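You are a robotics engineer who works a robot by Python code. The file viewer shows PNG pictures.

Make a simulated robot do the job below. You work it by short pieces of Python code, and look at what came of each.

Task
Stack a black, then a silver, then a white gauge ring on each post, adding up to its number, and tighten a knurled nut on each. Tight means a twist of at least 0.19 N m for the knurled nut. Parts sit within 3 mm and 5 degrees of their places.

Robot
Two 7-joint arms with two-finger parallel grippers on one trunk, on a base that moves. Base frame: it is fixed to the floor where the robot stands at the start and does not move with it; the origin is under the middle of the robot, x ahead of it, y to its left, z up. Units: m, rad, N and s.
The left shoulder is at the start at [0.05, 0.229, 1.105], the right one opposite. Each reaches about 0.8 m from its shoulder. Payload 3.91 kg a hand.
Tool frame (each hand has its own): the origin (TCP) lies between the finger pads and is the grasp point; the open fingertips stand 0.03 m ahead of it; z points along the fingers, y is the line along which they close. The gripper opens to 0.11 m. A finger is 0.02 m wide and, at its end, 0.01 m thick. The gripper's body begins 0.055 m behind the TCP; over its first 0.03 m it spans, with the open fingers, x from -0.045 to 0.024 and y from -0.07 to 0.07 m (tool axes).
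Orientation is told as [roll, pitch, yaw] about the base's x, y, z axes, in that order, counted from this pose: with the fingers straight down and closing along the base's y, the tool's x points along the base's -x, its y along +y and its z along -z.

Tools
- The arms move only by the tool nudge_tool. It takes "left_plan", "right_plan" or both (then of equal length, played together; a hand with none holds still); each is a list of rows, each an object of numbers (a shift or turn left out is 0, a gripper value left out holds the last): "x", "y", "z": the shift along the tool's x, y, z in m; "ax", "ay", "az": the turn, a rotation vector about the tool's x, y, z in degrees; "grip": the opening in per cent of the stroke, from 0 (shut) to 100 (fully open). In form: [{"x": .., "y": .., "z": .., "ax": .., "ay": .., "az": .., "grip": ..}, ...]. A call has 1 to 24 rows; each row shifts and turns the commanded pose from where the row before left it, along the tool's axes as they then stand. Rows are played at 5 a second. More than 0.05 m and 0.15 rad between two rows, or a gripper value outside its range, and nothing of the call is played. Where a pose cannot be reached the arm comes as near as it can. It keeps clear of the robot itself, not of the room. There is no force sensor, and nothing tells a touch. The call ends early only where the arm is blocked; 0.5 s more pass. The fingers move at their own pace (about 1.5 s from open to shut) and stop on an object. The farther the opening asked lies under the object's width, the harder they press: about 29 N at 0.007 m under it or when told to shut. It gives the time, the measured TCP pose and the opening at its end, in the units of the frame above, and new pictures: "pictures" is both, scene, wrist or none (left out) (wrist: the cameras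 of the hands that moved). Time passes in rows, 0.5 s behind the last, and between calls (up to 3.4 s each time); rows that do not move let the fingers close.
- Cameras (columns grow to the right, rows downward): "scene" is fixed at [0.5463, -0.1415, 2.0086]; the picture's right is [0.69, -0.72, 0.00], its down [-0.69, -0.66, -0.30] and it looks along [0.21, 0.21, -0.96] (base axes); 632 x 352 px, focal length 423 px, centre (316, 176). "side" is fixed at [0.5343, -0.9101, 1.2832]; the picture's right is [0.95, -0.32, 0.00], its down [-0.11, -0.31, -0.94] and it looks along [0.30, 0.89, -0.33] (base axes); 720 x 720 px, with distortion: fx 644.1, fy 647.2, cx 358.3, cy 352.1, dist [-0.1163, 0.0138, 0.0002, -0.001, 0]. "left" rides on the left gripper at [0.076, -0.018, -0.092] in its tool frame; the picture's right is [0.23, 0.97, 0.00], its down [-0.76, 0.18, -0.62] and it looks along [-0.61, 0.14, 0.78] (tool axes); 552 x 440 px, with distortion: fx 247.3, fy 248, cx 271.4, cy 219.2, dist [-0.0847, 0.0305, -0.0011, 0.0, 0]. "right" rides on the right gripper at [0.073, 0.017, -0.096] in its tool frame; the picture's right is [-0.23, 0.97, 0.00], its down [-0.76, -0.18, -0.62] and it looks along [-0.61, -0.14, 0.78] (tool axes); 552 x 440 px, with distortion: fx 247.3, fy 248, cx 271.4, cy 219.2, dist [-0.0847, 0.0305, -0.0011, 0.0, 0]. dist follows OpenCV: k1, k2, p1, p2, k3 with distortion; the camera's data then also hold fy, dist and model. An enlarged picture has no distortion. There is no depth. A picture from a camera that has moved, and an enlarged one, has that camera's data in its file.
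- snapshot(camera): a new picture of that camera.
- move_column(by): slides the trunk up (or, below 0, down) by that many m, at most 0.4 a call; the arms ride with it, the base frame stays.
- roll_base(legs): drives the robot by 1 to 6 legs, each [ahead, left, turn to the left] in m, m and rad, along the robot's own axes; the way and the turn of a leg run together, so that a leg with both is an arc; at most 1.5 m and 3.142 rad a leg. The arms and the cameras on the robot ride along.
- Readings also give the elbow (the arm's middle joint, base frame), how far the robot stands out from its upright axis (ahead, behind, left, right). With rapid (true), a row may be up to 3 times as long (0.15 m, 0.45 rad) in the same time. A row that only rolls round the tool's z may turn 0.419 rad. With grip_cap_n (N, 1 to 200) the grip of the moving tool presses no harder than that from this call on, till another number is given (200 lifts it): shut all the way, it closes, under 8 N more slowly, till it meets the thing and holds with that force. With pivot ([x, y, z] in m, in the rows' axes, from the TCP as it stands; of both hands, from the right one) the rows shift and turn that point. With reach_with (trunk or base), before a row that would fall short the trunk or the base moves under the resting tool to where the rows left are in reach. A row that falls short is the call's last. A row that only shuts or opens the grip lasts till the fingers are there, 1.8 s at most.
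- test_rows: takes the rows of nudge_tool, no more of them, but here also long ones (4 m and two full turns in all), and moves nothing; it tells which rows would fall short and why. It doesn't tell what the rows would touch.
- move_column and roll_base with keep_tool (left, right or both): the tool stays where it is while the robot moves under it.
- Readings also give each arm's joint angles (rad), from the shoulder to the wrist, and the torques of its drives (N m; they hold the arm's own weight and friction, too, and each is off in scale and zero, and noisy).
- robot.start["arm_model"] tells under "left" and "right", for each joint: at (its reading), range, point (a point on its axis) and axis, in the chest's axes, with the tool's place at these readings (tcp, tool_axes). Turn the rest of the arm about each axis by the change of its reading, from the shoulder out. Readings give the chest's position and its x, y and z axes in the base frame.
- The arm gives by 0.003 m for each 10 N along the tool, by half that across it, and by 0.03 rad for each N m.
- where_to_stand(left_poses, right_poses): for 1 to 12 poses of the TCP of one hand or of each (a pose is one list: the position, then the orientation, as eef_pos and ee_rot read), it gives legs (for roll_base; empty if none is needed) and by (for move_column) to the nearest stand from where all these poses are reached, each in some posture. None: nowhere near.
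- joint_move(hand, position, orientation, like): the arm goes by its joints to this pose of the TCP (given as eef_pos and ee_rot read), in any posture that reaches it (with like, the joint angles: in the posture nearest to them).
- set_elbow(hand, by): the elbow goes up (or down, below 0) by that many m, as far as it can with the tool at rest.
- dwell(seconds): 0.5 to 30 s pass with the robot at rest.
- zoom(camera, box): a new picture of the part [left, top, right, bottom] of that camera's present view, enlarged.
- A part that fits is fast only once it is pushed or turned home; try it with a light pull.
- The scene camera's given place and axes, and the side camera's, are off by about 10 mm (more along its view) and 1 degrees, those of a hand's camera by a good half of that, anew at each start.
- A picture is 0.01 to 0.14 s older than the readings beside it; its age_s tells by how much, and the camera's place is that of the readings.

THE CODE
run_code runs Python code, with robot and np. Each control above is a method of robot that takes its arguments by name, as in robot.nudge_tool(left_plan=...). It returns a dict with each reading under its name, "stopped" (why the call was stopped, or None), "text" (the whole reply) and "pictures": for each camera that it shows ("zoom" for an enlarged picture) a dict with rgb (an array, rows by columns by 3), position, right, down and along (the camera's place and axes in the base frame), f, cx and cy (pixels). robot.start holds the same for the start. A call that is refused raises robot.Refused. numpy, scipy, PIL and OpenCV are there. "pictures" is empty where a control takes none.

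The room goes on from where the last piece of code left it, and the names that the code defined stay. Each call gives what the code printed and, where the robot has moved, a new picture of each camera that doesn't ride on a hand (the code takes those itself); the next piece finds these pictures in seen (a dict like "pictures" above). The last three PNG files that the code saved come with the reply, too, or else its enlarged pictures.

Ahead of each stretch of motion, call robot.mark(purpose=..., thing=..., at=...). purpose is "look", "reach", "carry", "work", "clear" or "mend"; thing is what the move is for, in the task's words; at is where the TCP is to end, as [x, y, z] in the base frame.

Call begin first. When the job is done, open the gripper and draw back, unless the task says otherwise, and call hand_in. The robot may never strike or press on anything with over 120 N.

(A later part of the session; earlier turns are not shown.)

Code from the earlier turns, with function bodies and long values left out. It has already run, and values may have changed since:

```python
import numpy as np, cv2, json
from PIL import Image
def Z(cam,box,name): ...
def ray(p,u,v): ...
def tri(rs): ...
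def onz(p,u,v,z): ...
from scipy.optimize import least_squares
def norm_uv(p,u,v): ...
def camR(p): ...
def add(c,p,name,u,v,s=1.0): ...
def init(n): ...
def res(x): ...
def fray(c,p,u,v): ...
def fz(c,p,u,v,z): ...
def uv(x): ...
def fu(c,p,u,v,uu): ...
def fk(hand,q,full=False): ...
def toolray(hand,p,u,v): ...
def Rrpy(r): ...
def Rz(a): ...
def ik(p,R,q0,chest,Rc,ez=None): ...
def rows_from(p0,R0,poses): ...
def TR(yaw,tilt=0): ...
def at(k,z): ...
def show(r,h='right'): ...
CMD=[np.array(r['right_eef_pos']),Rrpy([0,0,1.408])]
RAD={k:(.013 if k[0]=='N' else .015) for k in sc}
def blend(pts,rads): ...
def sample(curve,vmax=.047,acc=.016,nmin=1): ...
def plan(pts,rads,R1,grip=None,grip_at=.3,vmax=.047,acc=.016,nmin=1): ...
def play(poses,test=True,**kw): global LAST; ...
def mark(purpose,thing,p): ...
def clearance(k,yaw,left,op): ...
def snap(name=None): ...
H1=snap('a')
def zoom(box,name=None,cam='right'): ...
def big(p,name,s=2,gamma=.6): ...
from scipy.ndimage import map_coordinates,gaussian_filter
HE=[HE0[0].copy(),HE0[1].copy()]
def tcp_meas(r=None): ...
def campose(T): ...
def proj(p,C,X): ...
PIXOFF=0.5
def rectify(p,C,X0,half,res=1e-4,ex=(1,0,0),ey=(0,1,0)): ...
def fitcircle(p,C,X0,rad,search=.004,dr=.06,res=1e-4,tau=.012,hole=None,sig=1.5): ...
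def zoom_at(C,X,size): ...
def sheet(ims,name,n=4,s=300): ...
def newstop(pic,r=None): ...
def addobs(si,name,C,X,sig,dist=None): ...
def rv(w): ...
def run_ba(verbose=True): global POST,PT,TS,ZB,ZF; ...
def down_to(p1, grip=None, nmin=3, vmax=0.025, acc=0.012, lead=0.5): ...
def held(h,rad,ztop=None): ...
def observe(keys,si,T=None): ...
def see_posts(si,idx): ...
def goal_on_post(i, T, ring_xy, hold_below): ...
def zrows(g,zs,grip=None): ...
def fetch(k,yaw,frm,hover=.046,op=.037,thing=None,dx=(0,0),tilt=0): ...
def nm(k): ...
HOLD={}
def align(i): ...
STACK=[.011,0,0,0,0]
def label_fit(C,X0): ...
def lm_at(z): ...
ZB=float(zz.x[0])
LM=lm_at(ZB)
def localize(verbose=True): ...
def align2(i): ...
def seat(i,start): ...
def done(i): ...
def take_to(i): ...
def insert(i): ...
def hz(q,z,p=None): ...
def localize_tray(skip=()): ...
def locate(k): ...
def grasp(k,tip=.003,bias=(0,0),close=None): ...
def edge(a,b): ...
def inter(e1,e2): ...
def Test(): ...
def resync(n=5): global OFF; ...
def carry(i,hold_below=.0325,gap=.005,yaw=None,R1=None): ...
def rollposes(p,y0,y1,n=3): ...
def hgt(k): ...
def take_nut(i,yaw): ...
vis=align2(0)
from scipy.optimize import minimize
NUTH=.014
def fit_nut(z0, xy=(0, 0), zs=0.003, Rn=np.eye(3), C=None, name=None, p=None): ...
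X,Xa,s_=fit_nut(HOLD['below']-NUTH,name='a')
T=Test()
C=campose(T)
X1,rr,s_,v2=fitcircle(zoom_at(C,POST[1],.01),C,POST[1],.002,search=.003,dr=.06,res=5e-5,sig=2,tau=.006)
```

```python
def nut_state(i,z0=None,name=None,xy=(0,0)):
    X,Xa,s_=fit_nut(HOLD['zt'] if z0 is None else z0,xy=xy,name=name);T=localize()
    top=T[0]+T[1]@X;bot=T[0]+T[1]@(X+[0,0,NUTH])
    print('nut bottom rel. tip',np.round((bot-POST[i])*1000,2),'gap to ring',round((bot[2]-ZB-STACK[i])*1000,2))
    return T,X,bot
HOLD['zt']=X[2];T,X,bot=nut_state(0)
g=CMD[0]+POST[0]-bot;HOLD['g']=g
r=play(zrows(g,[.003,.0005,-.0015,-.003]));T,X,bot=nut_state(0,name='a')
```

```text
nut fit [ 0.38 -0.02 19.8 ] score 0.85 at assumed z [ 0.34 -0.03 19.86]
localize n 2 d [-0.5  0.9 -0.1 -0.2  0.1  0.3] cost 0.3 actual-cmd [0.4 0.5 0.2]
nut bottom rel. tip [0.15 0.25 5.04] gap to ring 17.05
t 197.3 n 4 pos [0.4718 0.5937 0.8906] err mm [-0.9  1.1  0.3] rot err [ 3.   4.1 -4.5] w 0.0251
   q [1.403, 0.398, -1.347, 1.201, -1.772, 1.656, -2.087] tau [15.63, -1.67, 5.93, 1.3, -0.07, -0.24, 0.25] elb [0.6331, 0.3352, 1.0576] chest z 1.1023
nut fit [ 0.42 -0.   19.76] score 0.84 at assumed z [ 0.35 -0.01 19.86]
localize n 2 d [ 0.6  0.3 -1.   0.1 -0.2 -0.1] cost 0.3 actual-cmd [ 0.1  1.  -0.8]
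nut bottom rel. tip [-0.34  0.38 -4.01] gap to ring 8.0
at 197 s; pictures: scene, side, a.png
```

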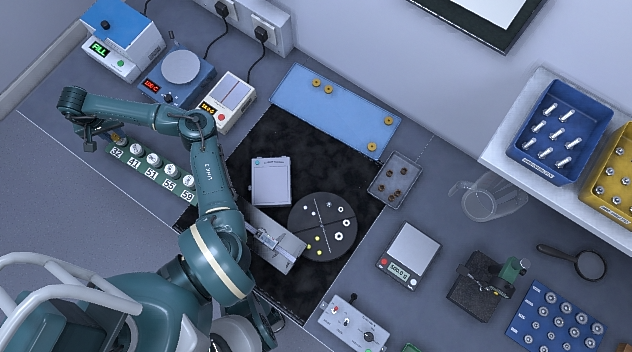

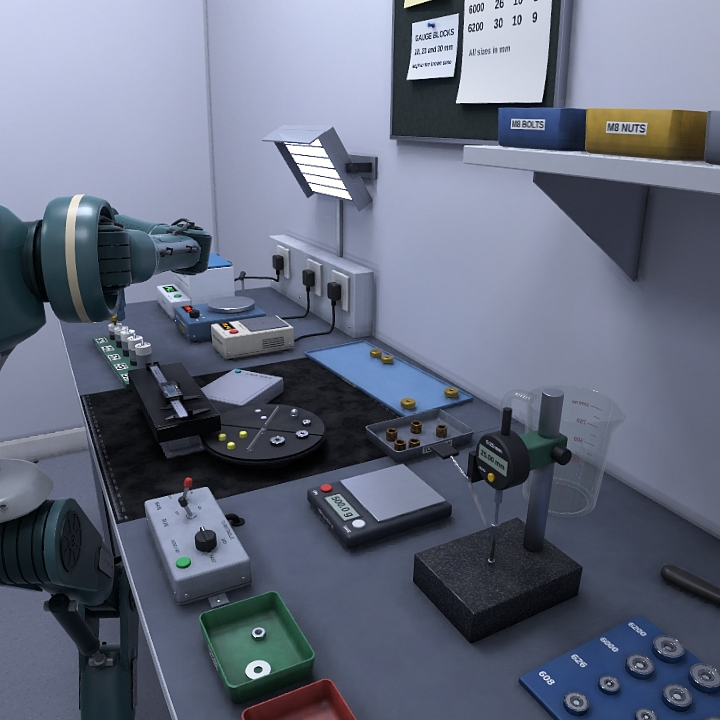

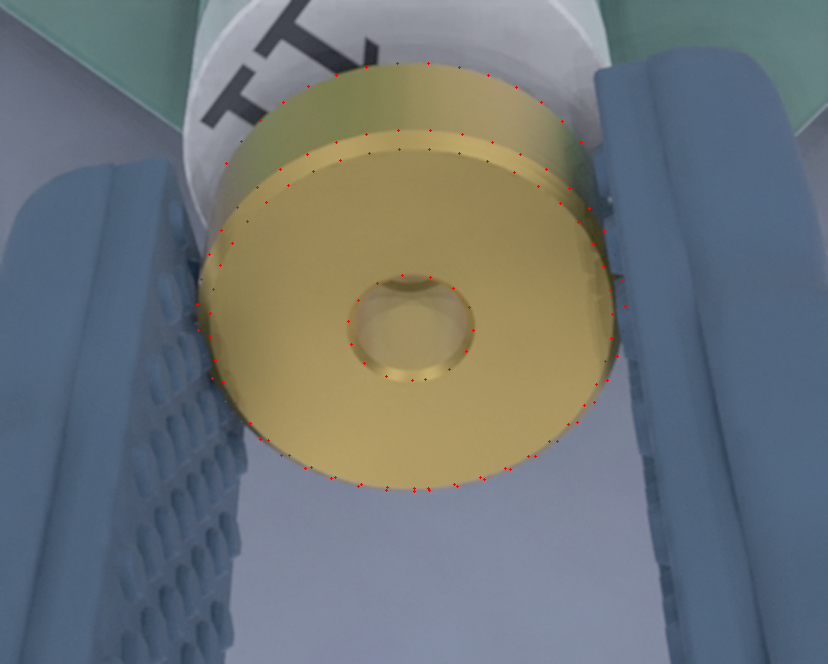

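```python
r=play(zrows(g,[-.0045,-.0058]));T,X,bot=nut_state(0,name='a')
```

```text
t 198.0 n 2 pos [0.4727 0.5931 0.8877] err mm [0.  0.5 0.2] rot err [ 3.   4.1 -4.5] w 0.0251
   q [1.4, 0.398, -1.349, 1.201, -1.773, 1.653, -2.087] tau [15.5, -0.97, 5.79, 1.71, -0.03, -0.25, 0.27] elb [0.6331, 0.3352, 1.0576] chest z 1.1023
nut fit [ 0.46  0.   19.68] score 0.84 at assumed z [ 0.34 -0.02 19.86]
localize n 2 d [ 0.   0.6  0.3  0.2 -0.  -0.2] cost 0.1 actual-cmd [0.  0.9 0.4]
nut bottom rel. tip [-0.41  0.27 -5.53] gap to ring 6.49
at 198 s; pictures: scene, side, a.png
```

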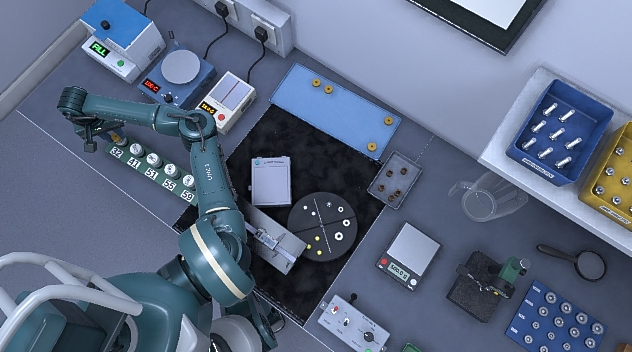

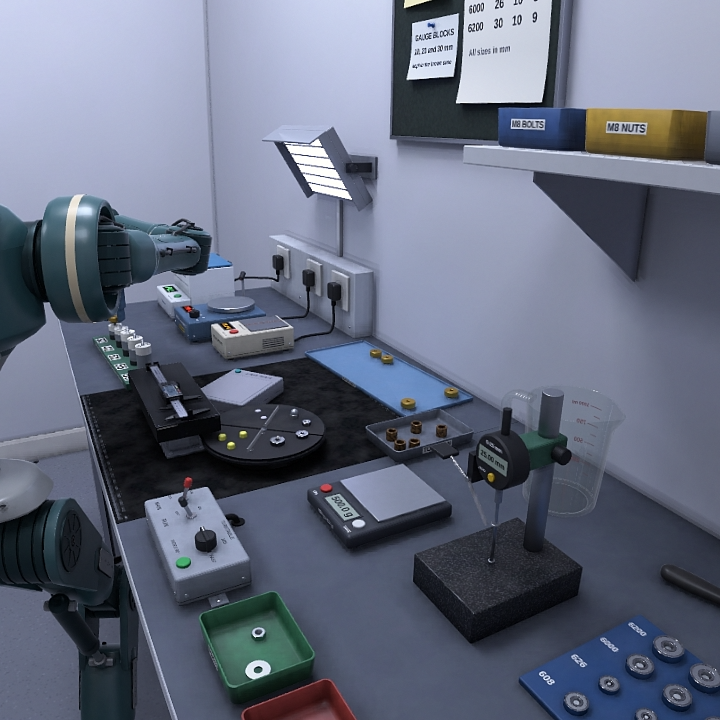

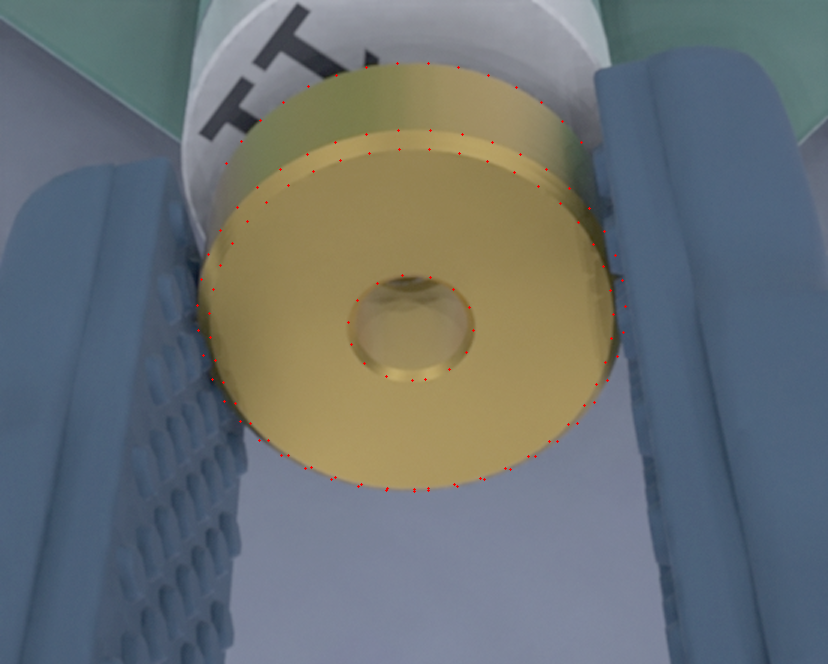

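```python
r=play(zrows(g,[-.0073,-.0088]));T,X,bot=nut_state(0,name='a')
```

```text
t 198.6 n 2 pos [0.4731 0.593  0.8866] err mm [0.4 0.4 2.1] rot err [ 2.2  2.3 -4.5] w 0.0251
   q [1.396, 0.398, -1.351, 1.197, -1.775, 1.651, -2.087] tau [14.09, -2.0, 5.13, 1.37, -0.13, -0.58, 0.23] elb [0.6279, 0.3389, 1.0547] chest z 1.1024
nut fit [ 0.43 -0.   19.95] score 0.84 at assumed z [ 0.49  0.01 19.86]
localize n 2 d [ 0.3  0.3 -0.2  0.2 -0.1 -0.2] cost 0.1 actual-cmd [0.5 0.6 1.1]
nut bottom rel. tip [ 0.16 -0.04 -8.12] gap to ring 3.89
at 199 s; pictures: scene, side, a.png
```

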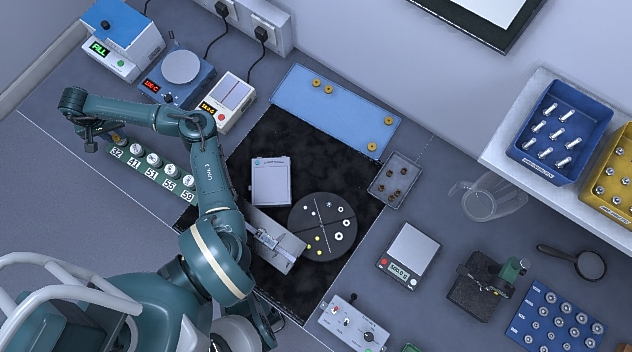

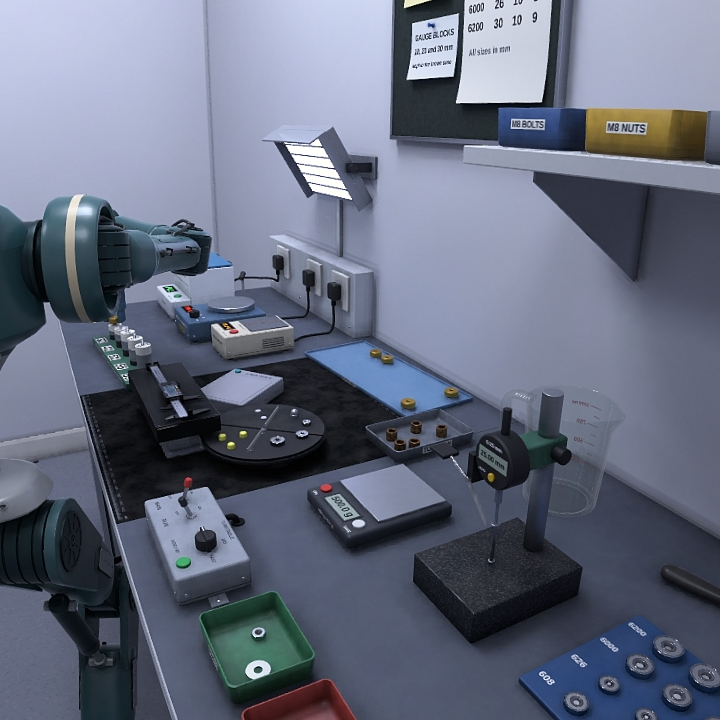

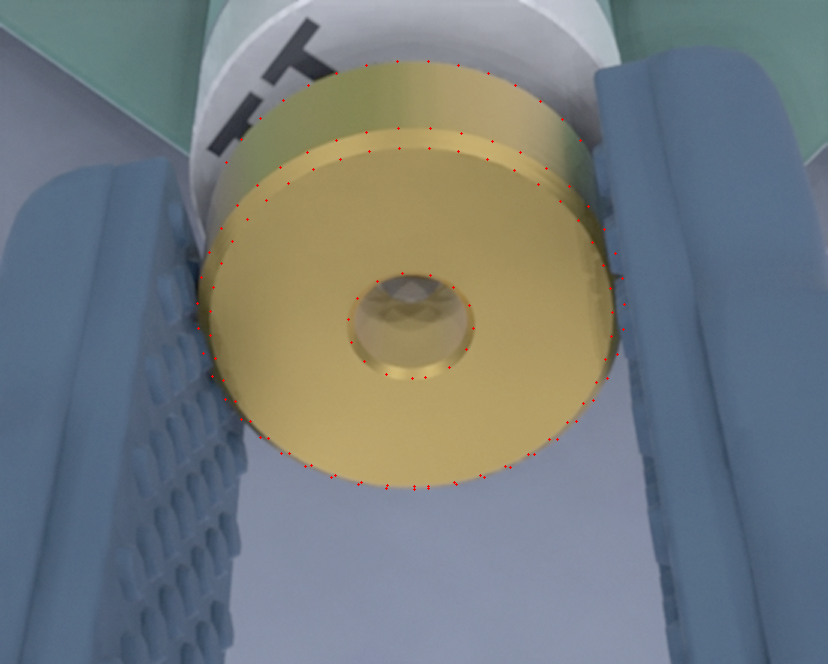

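```python
YAW=[65.]
def turn_poses(y1,dz=0,piv=(0,0),vmax=.41,acc=.2,start=None,y0=None,grip=None,dxy=(0,0)):
    y0=YAW[0] if y0 is None else y0;p0,R0=start or CMD;A=np.radians(y1-y0)
    f=sample(np.array([[0,0,0],[abs(A),0,0]]),vmax,acc)[:,0]/abs(A);c=p0+R0@np.r_[piv,0];out=[]
    for t in f:
        R=R0@Rz(-A*t);out.append((c-R@np.r_[piv,0]+np.r_[dxy,dz]*t,R,grip))
    return out
mark('work','knurled nut',CMD[0]-[0,0,.004])
ps=turn_poses(-213,dz=-.0008,piv=X[:2]);print(len(ps))
r=play(ps);YAW[0]=-213
snap('b');T,X,bot=nut_state(0,name='a')
```

```text
14
t 201.8 n 14 pos [0.4739 0.5926 0.8855] err mm [1.8 0.2 1.8] rot err [ 0.3 -1.4 -2.6] w 0.0251
   q [1.187, 0.312, -0.963, 1.197, -2.107, 1.85, 2.683] tau [12.91, -1.41, 4.03, 2.74, -0.21, -0.16, 0.32] elb [0.6044, 0.3297, 0.9996] chest z 1.1042
nut fit [ 0.5   0.02 19.83] score 0.86 at assumed z [ 0.48  0.02 19.86]
localize n 1 d [-0.6  0.6  0.1  0.   0.  -0. ] cost 0.2 actual-cmd [0.4 0.7 1.2]
Traceback (most recent call last):
  File "code60", line 12, in <module>
    snap('b');T,X,bot=nut_state(0,name='a')
                      ~~~~~~~~~^^^^^^^^^^^^
  File "code57", line 3, in nut_state
    X,Xa,s_=fit_nut(HOLD['zt'] if z0 is None else z0,xy=xy,name=name);T=localize()
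                                                                        ~~~~~~~~^^
  File "code35", line 24, in localize
    assert len(O)>=2
           ^^^^^^^^^
AssertionError
at 202 s; pictures: scene, side, b.png, a.png
```

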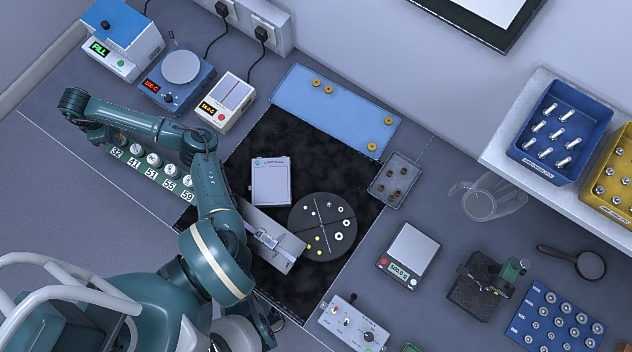

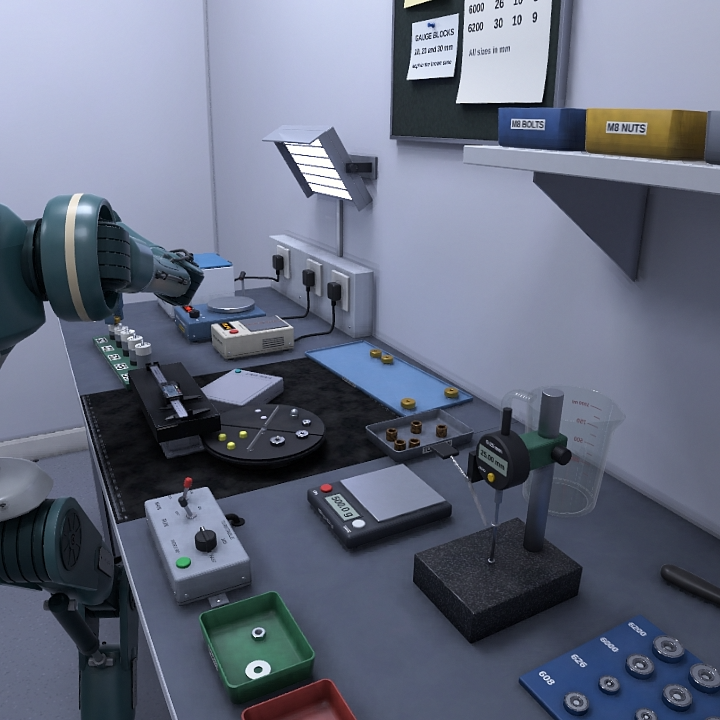

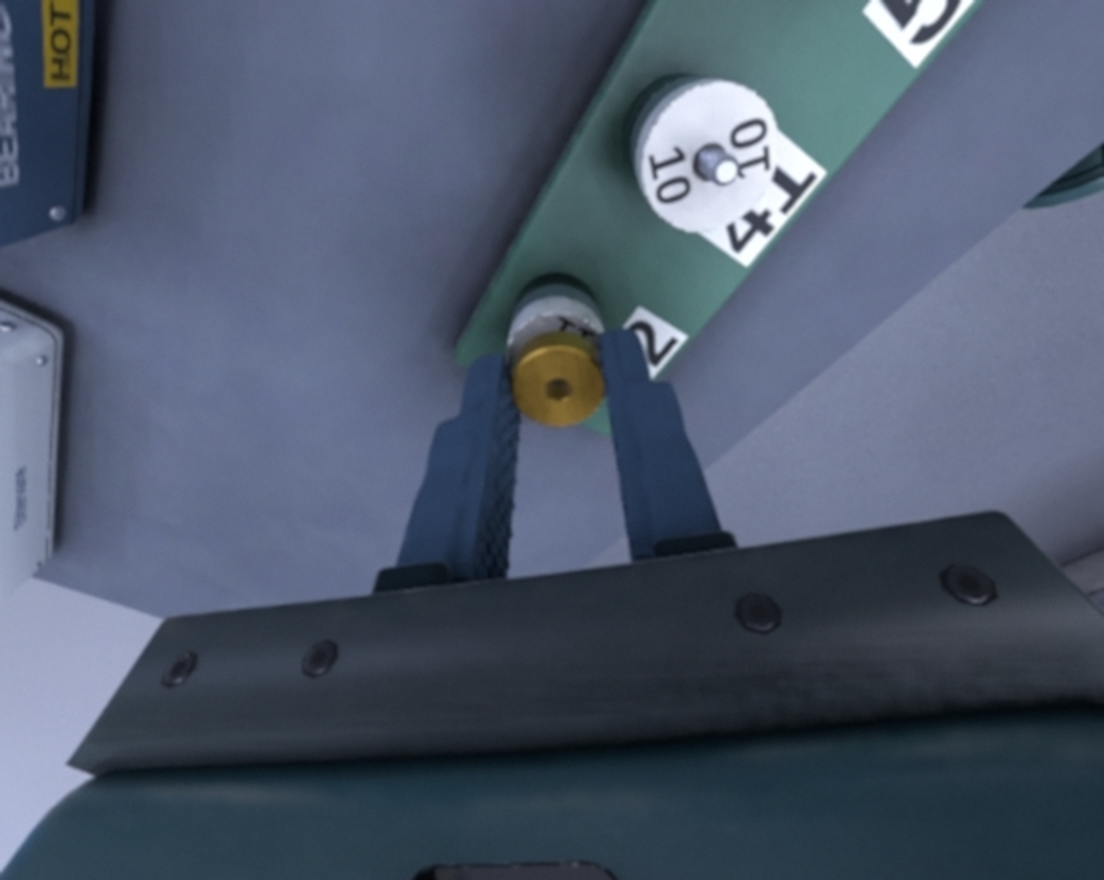

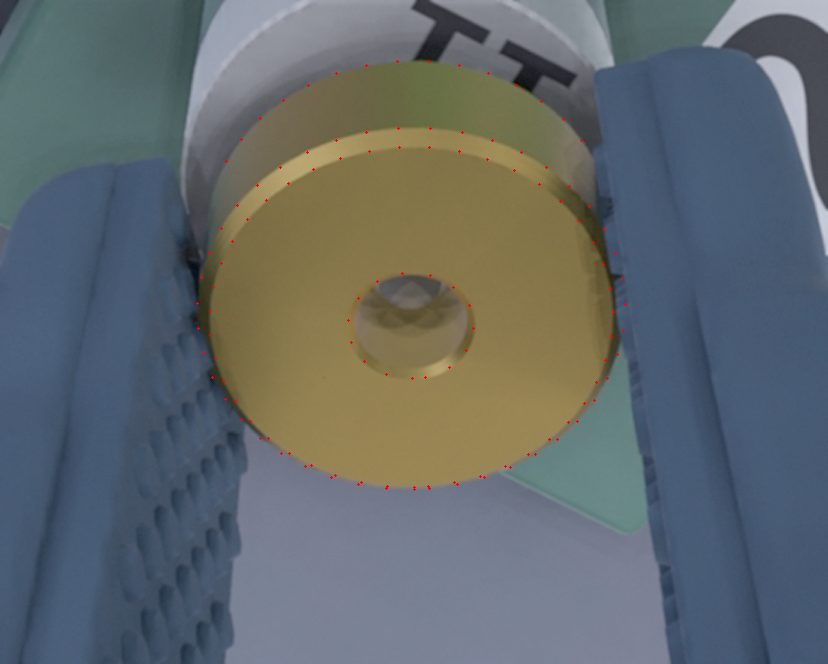

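```python
r=play([(CMD[0].copy(),CMD[1].copy(),33/1.1)])
r=robot.set_elbow(hand='right',by=0.15);LAST=r;show(r);print(np.round((np.array(r['right_eef_pos'])-CMD[0])*1000,1),r['text'][:200])
X,Xa,s_=fit_nut(HOLD['zt'],name='a')
```

```text
t 202.5 n 1 pos [0.4728 0.5924 0.8822] err mm [ 0.7 -0.  -1.5] rot err [ 0.3 -1.4 -4.6] w 0.0331
   q [1.183, 0.312, -0.965, 1.199, -2.108, 1.847, 2.686] tau [15.94, -0.7, 4.93, 3.5, -0.04, -0.04, 0.27] elb [0.6037, 0.3344, 0.9973] chest z 1.1041
t 204.4 stopped None pos [0.4724, 0.5926, 0.8827] rot [-0.003, 0.0, 2.563] w 0.0331
  q [1.765, 0.354, -2.025, 1.199, -1.251, 1.286, 2.745] tau [15.37, -0.8, 5.61, -1.44, -0.2, -0.01, 0.26] elbow [0.6185, 0.341, 1.1534] chest [0.2478, 0.0544, 1.1024] [0.2485, 0.0592, 1.408]
[ 0.3  0.2 -1. ] time_s: 204.4
left_eef_pos: [-0.0355, 0.3609, 1.1023]
left_ee_rot: [-0.001, 0.0, 1.41]
left_gripper_width: 0.1101
left_joint angles: [0.372, 2.063, 0.164, 2.255, -0.855, 1.676, -2.471]
left_joint torq
nut fit [ 0.78 -0.16 18.3 ] score 0.87 at assumed z [-0.23 -0.36 19.86]
at 204 s; pictures: scene, side, a.png
```

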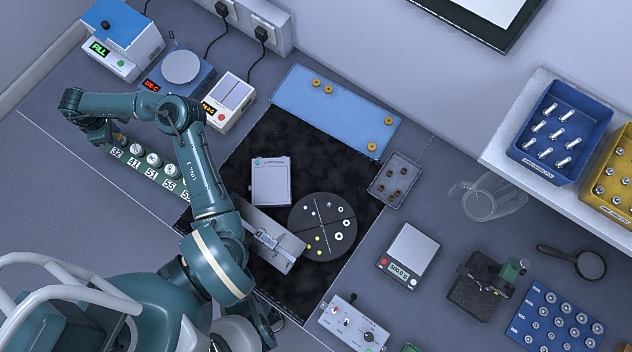

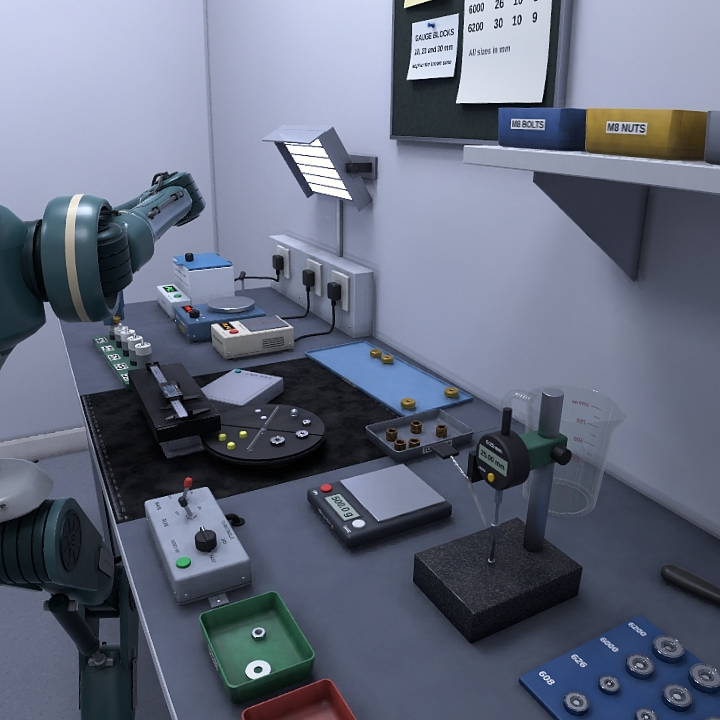

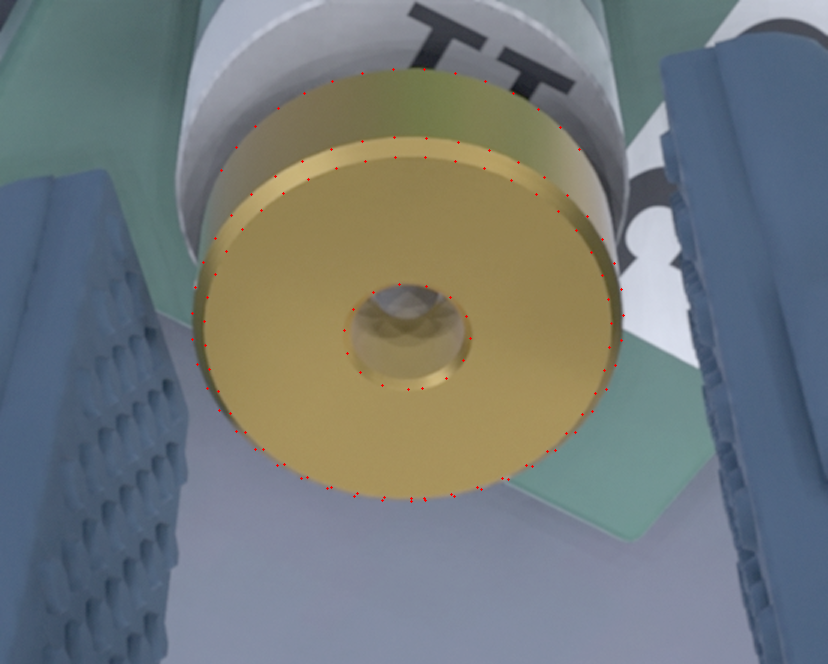

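```python
def localize(verbose=True,need=1):
    T=Test();C=campose(T);O=[]
    for i in range(5):
        if np.linalg.norm((LM[i]-T[0])[:2])>.15: continue
        o=label_fit(C,LM[i])
        if o and abs(o[1]/755-1)<.03:
            v=C[1].T@(o[0]-C[0]);O.append((LM[i],v[:2]/v[2]))
    for i in range(5):
        dd=np.linalg.norm((POST[i]-T[0])[:2]);q=proj(H1,C,POST[i])[0]
        if dd<.03 or i in NUTTED or not(12<q[0]<540 and 12<q[1]<260): continue
        X,rr,s_,v2=fitcircle(zoom_at(C,POST[i],.01),C,POST[i],.002,search=.003,dr=.06,res=5e-5,sig=2,tau=.006)
        if s_>.82: v=C[1].T@(X-C[0]);O.append((POST[i],v[:2]/v[2]))
    def f(x):
        Cc=campose((T[0]+x[:3]*1e-3,rv(x[3:]*1e-3)@T[1]));r=[x[:3]/1.5,x[3:]/2]
        for X,q in O:
            v=Cc[1].T@(X-Cc[0]);r.append((v[:2]/v[2]-q)/.0008)
        return np.concatenate(r)
    s=least_squares(f,np.zeros(6),loss='soft_l1');T2=(T[0]+s.x[:3]*1e-3,rv(s.x[3:]*1e-3)@T[1])
    if verbose: print('localize n',len(O),'d',np.round(s.x,1),'cost',round(s.cost,1),'actual-cmd',np.round((T2[0]-CMD[0])*1000,1))
    localize.n=len(O);return T2
NUTTED=[];TURNED=[278.]
def back(y1,X,zt=.0195):
    w=CMD[1]@np.r_[X[:2],0]
    r=play(turn_poses(y1,dz=zt-X[2],dxy=w[:2]));YAW[0]=y1;return r
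def stroke(y1,close=21,release=True,piv=(0,0),pitch=.001):
    A=YAW[0]-y1;ps=[(CMD[0].copy(),CMD[1].copy(),close/1.1)] if close else []
    ps+=turn_poses(y1,dz=-pitch*A/360,piv=piv)
    if release: ps.append((ps[-1][0],ps[-1][1],33/1.1))
    r=play(ps);YAW[0]=y1;TURNED[0]+=A;print('turned',TURNED[0]);return r
back(100,X);T,X,bot=nut_state(0,name='a');snap('b')
assert np.linalg.norm(X[:2])<.002 and LAST['right_elbow'][2]>1.05
stroke(-205,piv=X[:2]*[1,0]);X,Xa,s_=fit_nut(.0195,name='c')
```

```text
t 208.0 n 16 pos [0.4732 0.5919 0.8843] err mm [ 0.3 -0.3 -0.6] rot err [ 3.3 -1.5 -1.3] w 0.0331
   q [1.611, 0.407, -1.742, 1.206, -1.484, 1.438, -2.686] tau [15.34, -1.63, 6.01, 0.23, -0.09, -0.13, 0.22] elb [0.6322, 0.3397, 1.1116] chest z 1.1028
nut fit [-0.32 -0.18 19.2 ] score 0.86 at assumed z [-0.75 -0.26 19.86]
localize n 1 d [-0.5  0.4 -0.   0.   0.  -0. ] cost 0.1 actual-cmd [-0.3  0.3 -0.4]
nut bottom rel. tip [-0.05 -0.02 -8.42] gap to ring 3.59
t 212.0 n 17 pos [0.4712 0.5912 0.8836] err mm [-1.9 -1.1 -0.5] rot err [ 2.4 -6.7 -6.2] w 0.0331
   q [1.761, 0.36, -2.011, 1.206, -1.265, 1.299, 2.616] tau [15.73, -0.88, 5.42, -1.49, -0.19, -0.08, 0.24] elb [0.6226, 0.3424, 1.1494] chest z 1.1013
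turned 583.0
nut fit [ 0.62 -1.45 18.84] score 0.87 at assumed z [ 0.19 -1.54 19.5 ]
at 212 s; pictures: scene, side, a.png, b.png, c.png
```

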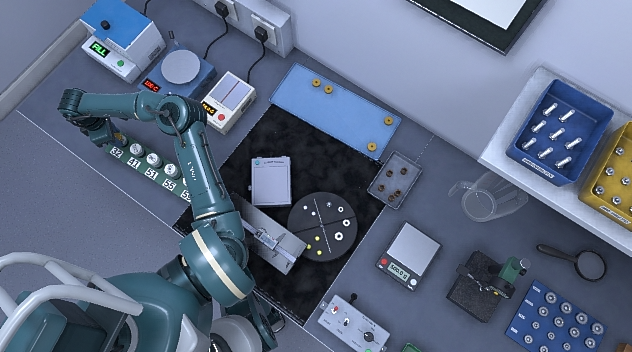

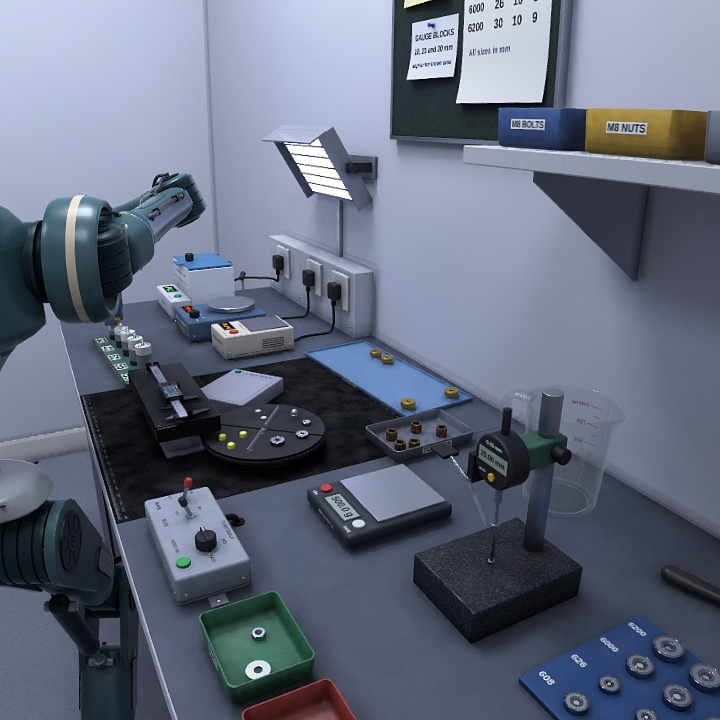

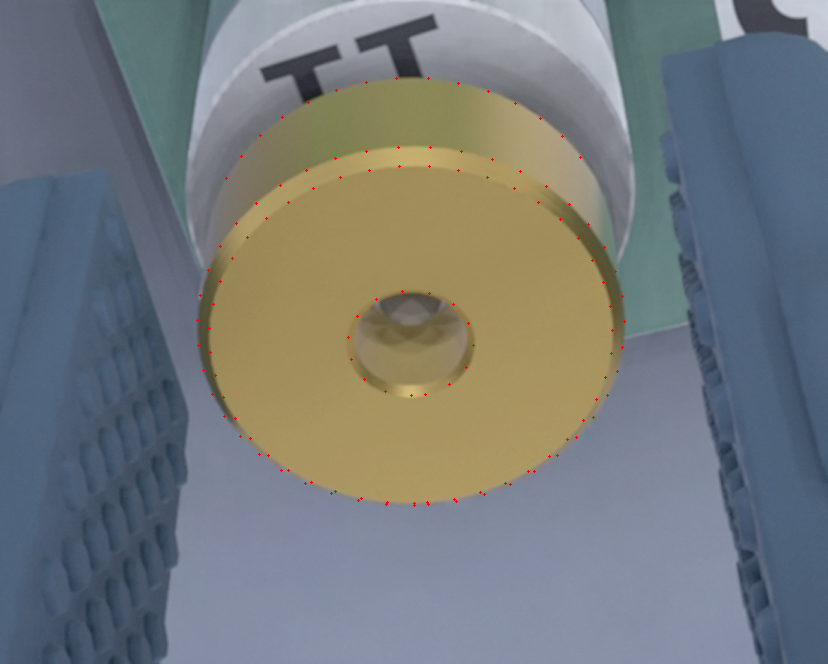

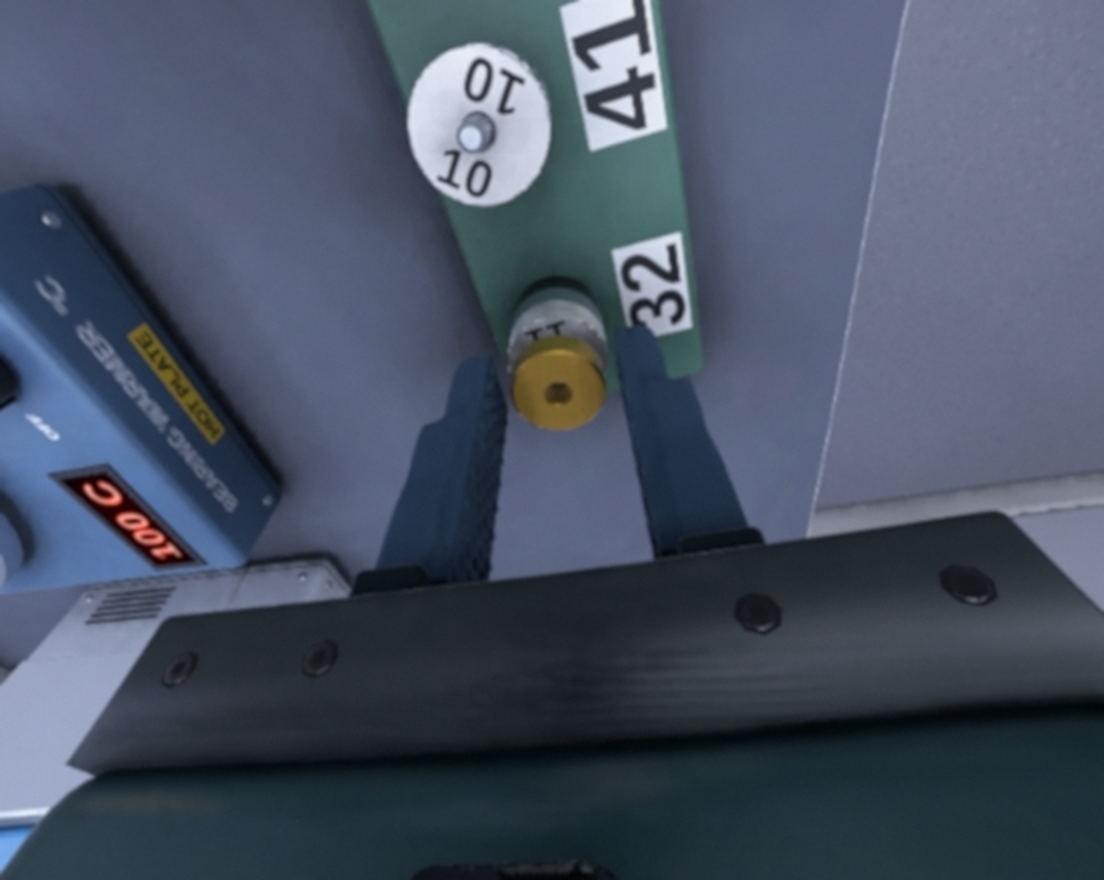

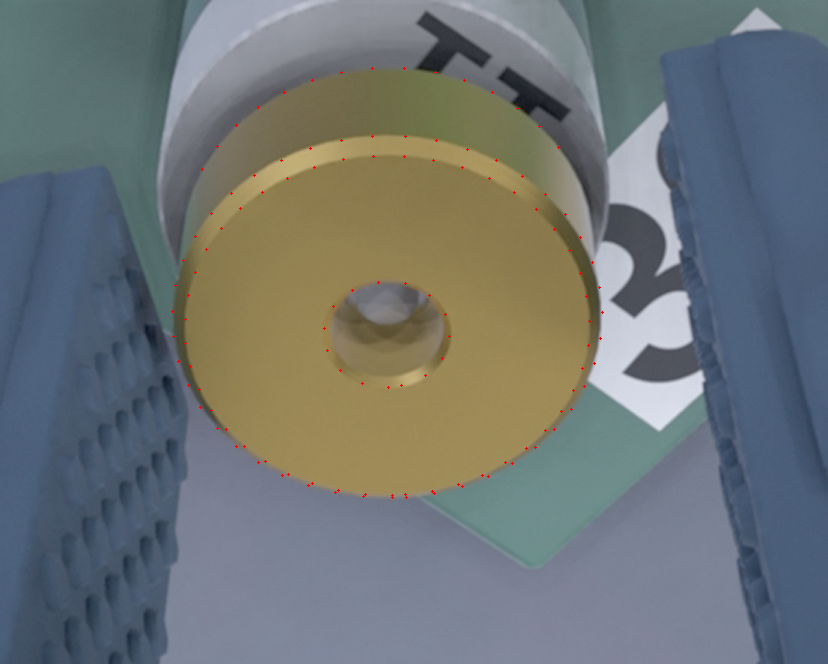

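```python
def tipdepth(X,name=None):
    C=(HE[0],HE[1]);p=zoom_at(C,X,.005)
    I=gaussian_filter(p['rgb'].astype(float),(1,1,0));v=C[0]-X;a0=np.arctan2(v[1],v[0])
    t=a0+np.pi+np.radians(np.linspace(-45,45,25));e=np.c_[np.cos(t),np.sin(t),0*t];ds=np.arange(.0005,.0068,.00005);S=[]
    B=I[...,2]
    for d in ds:
        qi=proj(p,C,X+e*.00185+[0,0,d])-PIXOFF;qo=proj(p,C,X+e*.00215+[0,0,d])-PIXOFF
        S.append(np.mean(map_coordinates(B,qi.T[::-1],order=1)-map_coordinates(B,qo.T[::-1],order=1)))
    d=ds[np.argmax(S)];print('tip below nut top',round(d*1000,2),'contrast',round(max(S),1))
    if name:
        q=proj(p,C,X)[0].astype(int);im=(255*(p['rgb']/255.)**.6).astype(np.uint8)[q[1]-60:q[1]+60,q[0]-60:q[0]+60];im=cv2.resize(im,None,fx=5,fy=5,interpolation=cv2.INTER_CUBIC)
        tt=np.linspace(0,2*np.pi,24)
        for u in proj(p,C,X+np.c_[np.cos(tt),np.sin(tt),0*tt]*.002+[0,0,d]): cv2.circle(im,tuple(((u-q+60)*5).astype(int).tolist()),2,(255,0,0),-1)
        Image.fromarray(im).save(name+'.png')
    return d
tipdepth(X,'a')
def back(y1,dxy=(0,0),dz=0,open_=False):
    ps=[(CMD[0].copy(),CMD[1].copy(),33/1.1)] if open_ else []
    r=play(ps+turn_poses(y1,dz=dz,dxy=dxy));YAW[0]=y1;return r
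back(100);X,Xa,s_=fit_nut(.0195);tipdepth(X,'b')
assert np.linalg.norm(X[:2])<.002 and LAST['right_elbow'][2]>1.05
stroke(-205,release=False,piv=X[:2]*[1,0]);X,Xa,s_=fit_nut(.0195);tipdepth(X,'c')
```

```text
tip below nut top 4.35 contrast 36.5
t 215.4 n 15 pos [0.4727 0.5932 0.8827] err mm [-0.4  0.9 -1.4] rot err [ 1.8 -4.8 -1.3] w 0.0331
   q [1.613, 0.4, -1.756, 1.197, -1.475, 1.428, -2.69] tau [15.59, -1.03, 5.93, 0.17, -0.14, -0.01, 0.26] elb [0.6294, 0.34, 1.1133] chest z 1.1049
nut fit [ 0.48  0.19 18.46] score 0.86 at assumed z [-0.2   0.06 19.5 ]
tip below nut top 4.35 contrast 33.7
t 219.2 n 16 pos [0.4722 0.593  0.8825] err mm [-0.6  0.9 -0.7] rot err [ 3.2 -2.6 -3.3] w 0.0251
   q [1.756, 0.36, -2.004, 1.199, -1.269, 1.302, 2.609] tau [14.67, -1.67, 4.32, -0.97, 0.05, 0.06, 0.31] elb [0.6203, 0.3412, 1.1432] chest z 1.101
turned 888.0
nut fit [ 0.61 -0.05 18.91] score 0.87 at assumed z [ 0.23 -0.12 19.5 ]
tip below nut top 3.5 contrast 46.1
at 219 s; pictures: scene, side, a.png, b.png, c.png
```

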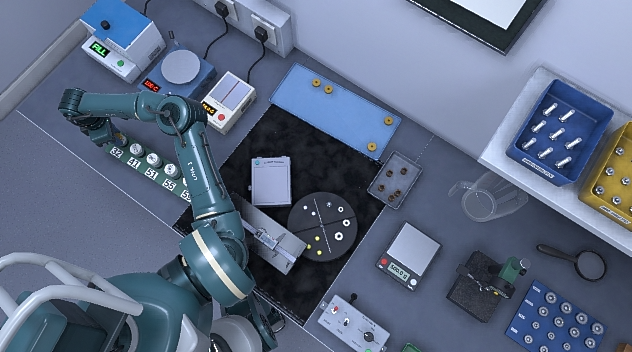

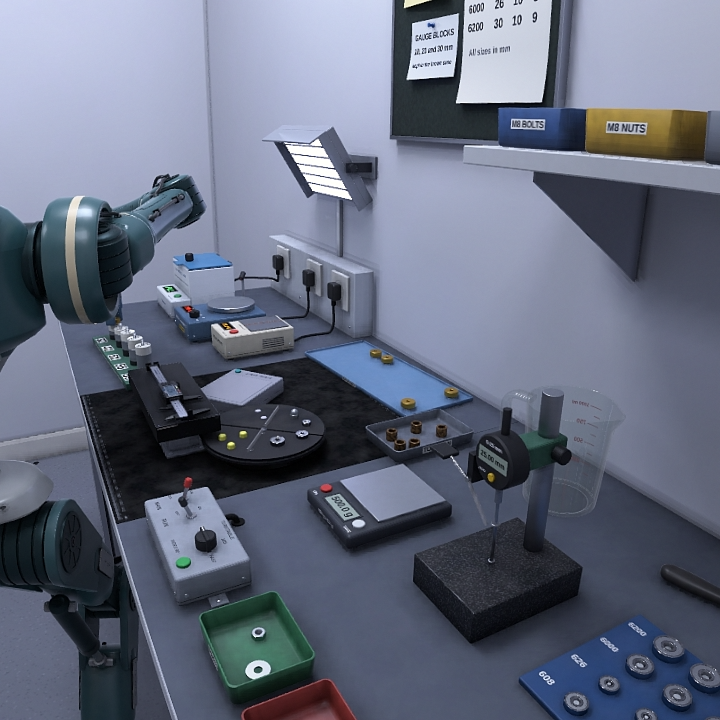

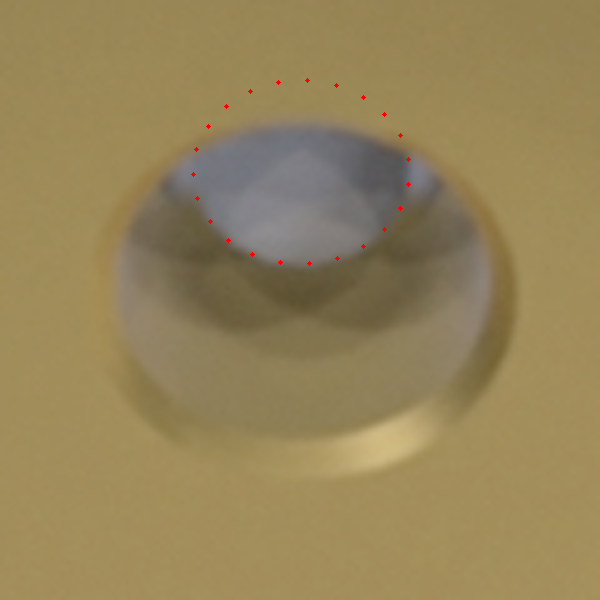

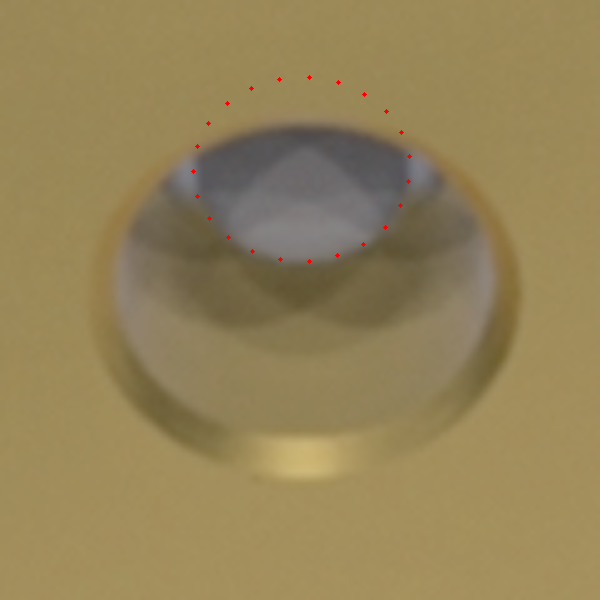

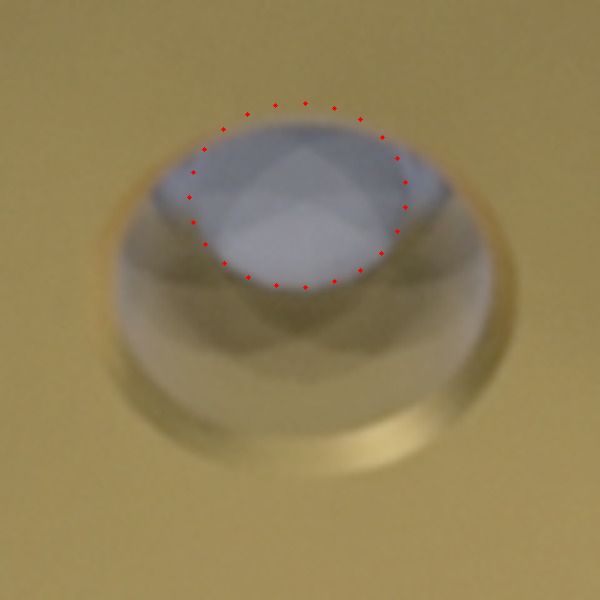

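```python
back(100,dz=.0004,open_=True);X,Xa,s_=fit_nut(.0195);assert np.linalg.norm(X[:2])<.002
stroke(-205,piv=X[:2]*[1,0]);X,Xa,s_=fit_nut(.0195);d=tipdepth(X)
assert 2.55<d*1000<2.85
back(100,dz=.0004);X,Xa,s_=fit_nut(.0195);assert np.linalg.norm(X[:2])<.002
stroke(100-235,release=False,piv=X[:2]*[1,0]);X,Xa,s_=fit_nut(.0195,name='a');tipdepth(X,'b')
```

```text
t 223.0 n 16 pos [0.4713 0.5914 0.8825] err mm [-1.5 -0.7 -1.1] rot err [ 3.1 -0.5  3.7] w 0.033
   q [1.6, 0.408, -1.737, 1.215, -1.496, 1.431, -2.683] tau [16.14, -0.66, 5.54, 0.03, -0.18, -0.19, 0.3] elb [0.6305, 0.3392, 1.1124] chest z 1.1063
nut fit [-1.33 -1.24 18.76] score 0.86 at assumed z [-1.82 -1.34 19.5 ]
t 227.6 n 17 pos [0.4727 0.5932 0.8804] err mm [-1.   0.4 -2.4] rot err [ 0.1 -2.2 -3.3] w 0.0328
   q [1.738, 0.361, -1.991, 1.194, -1.286, 1.304, 2.608] tau [15.91, -0.9, 5.47, -1.06, -0.11, -0.11, 0.25] elb [0.6226, 0.3422, 1.1436] chest z 1.1047
turned 1193.0
nut fit [ 0.23  0.4  17.96] score 0.88 at assumed z [-0.77  0.22 19.5 ]
tip below nut top 2.65 contrast 57.2
t 231.0 n 15 pos [0.4724 0.5933 0.8804] err mm [-1.3  0.5 -2.8] rot err [2.8 1.5 0.7] w 0.0328
   q [1.597, 0.403, -1.737, 1.196, -1.491, 1.431, -2.691] tau [15.28, -1.89, 5.9, -0.36, -0.14, -0.05, 0.25] elb [0.6283, 0.3396, 1.1112] chest z 1.1062
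nut fit [ 0.68 -0.12 18.12] score 0.86 at assumed z [-0.22 -0.29 19.5 ]
t 234.2 n 13 pos [0.4739 0.5926 0.8798] err mm [ 0.5  0.9 -2.7] rot err [2.1 2.1 1.2] w 0.0248
   q [1.7, 0.382, -1.916, 1.204, -1.346, 1.335, 1.396] tau [15.44, -0.64, 5.06, -1.25, -0.07, 0.51, 0.37] elb [0.626, 0.34, 1.1349] chest z 1.1024
turned 1428.0
nut fit [ 0.86 -0.04 17.99] score 0.9 at assumed z [-0.12 -0.23 19.5 ]
tip below nut top 1.9 contrast 146.2
at 234 s; pictures: scene, side, a.png, b.png
```

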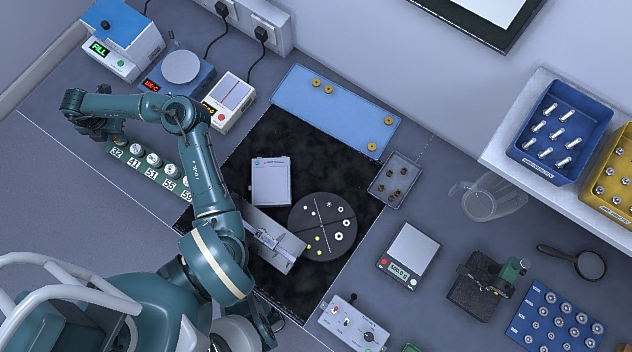

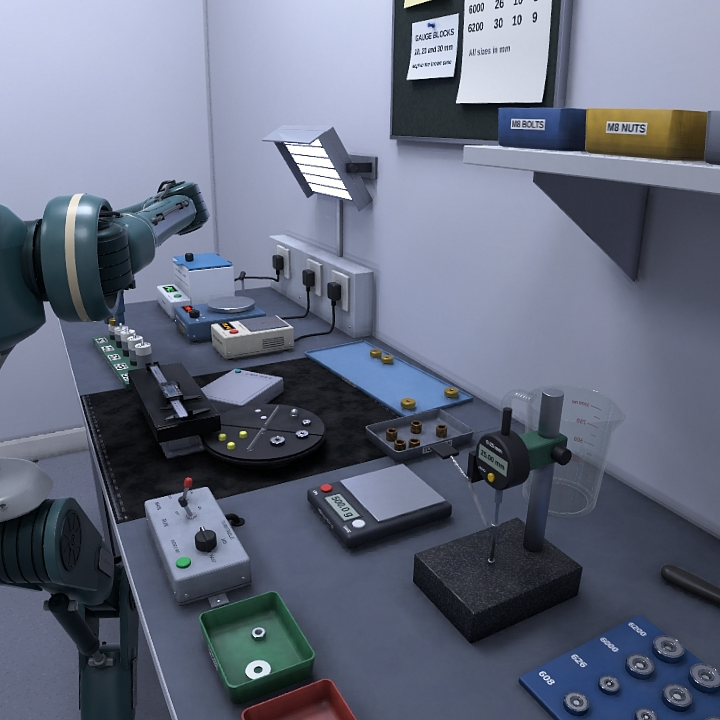

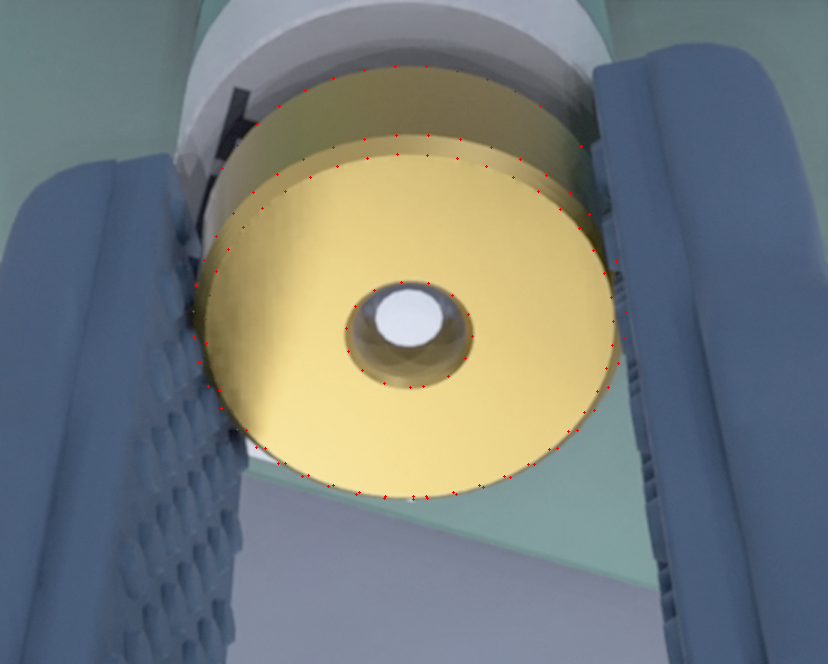

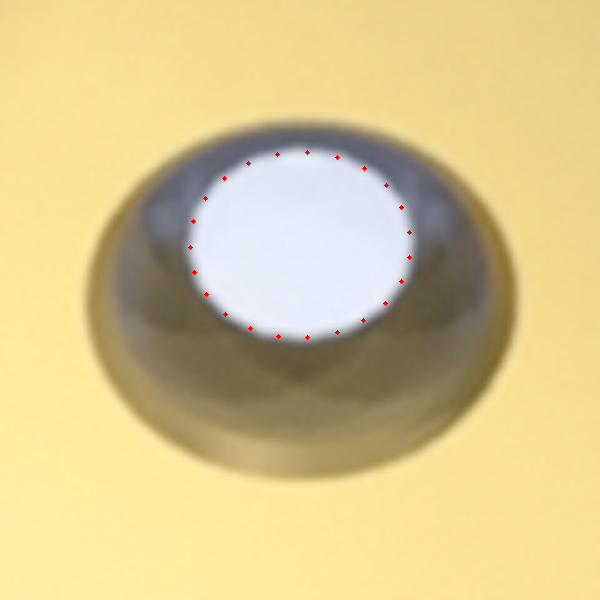

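```python
r=stroke(YAW[0]-20,close=None,release=False,piv=X[:2]*[1,0],pitch=0)
X,Xa,s_=fit_nut(.0185,name='a');tipdepth(X)
print([robot.snapshot(camera='right').get('right_joint torques') for _ in range(2)])
```

```text
t 235.1 n 3 pos [0.4723 0.592  0.88  ] err mm [-0.9  0.1 -2.5] rot err [1.8 0.8 0.3] w 0.0248
   q [1.709, 0.377, -1.934, 1.206, -1.337, 1.328, 1.751] tau [16.2, 0.12, 5.28, -0.57, -0.01, 0.64, 0.41] elb [0.6278, 0.3397, 1.1356] chest z 1.1025
turned 1448.0
nut fit [ 1.45 -0.07 18.1 ] score 0.9 at assumed z [ 1.2  -0.12 18.5 ]
tip below nut top 1.85 contrast 130.6
[None, None]
at 235 s; pictures: scene, side, a.png
```

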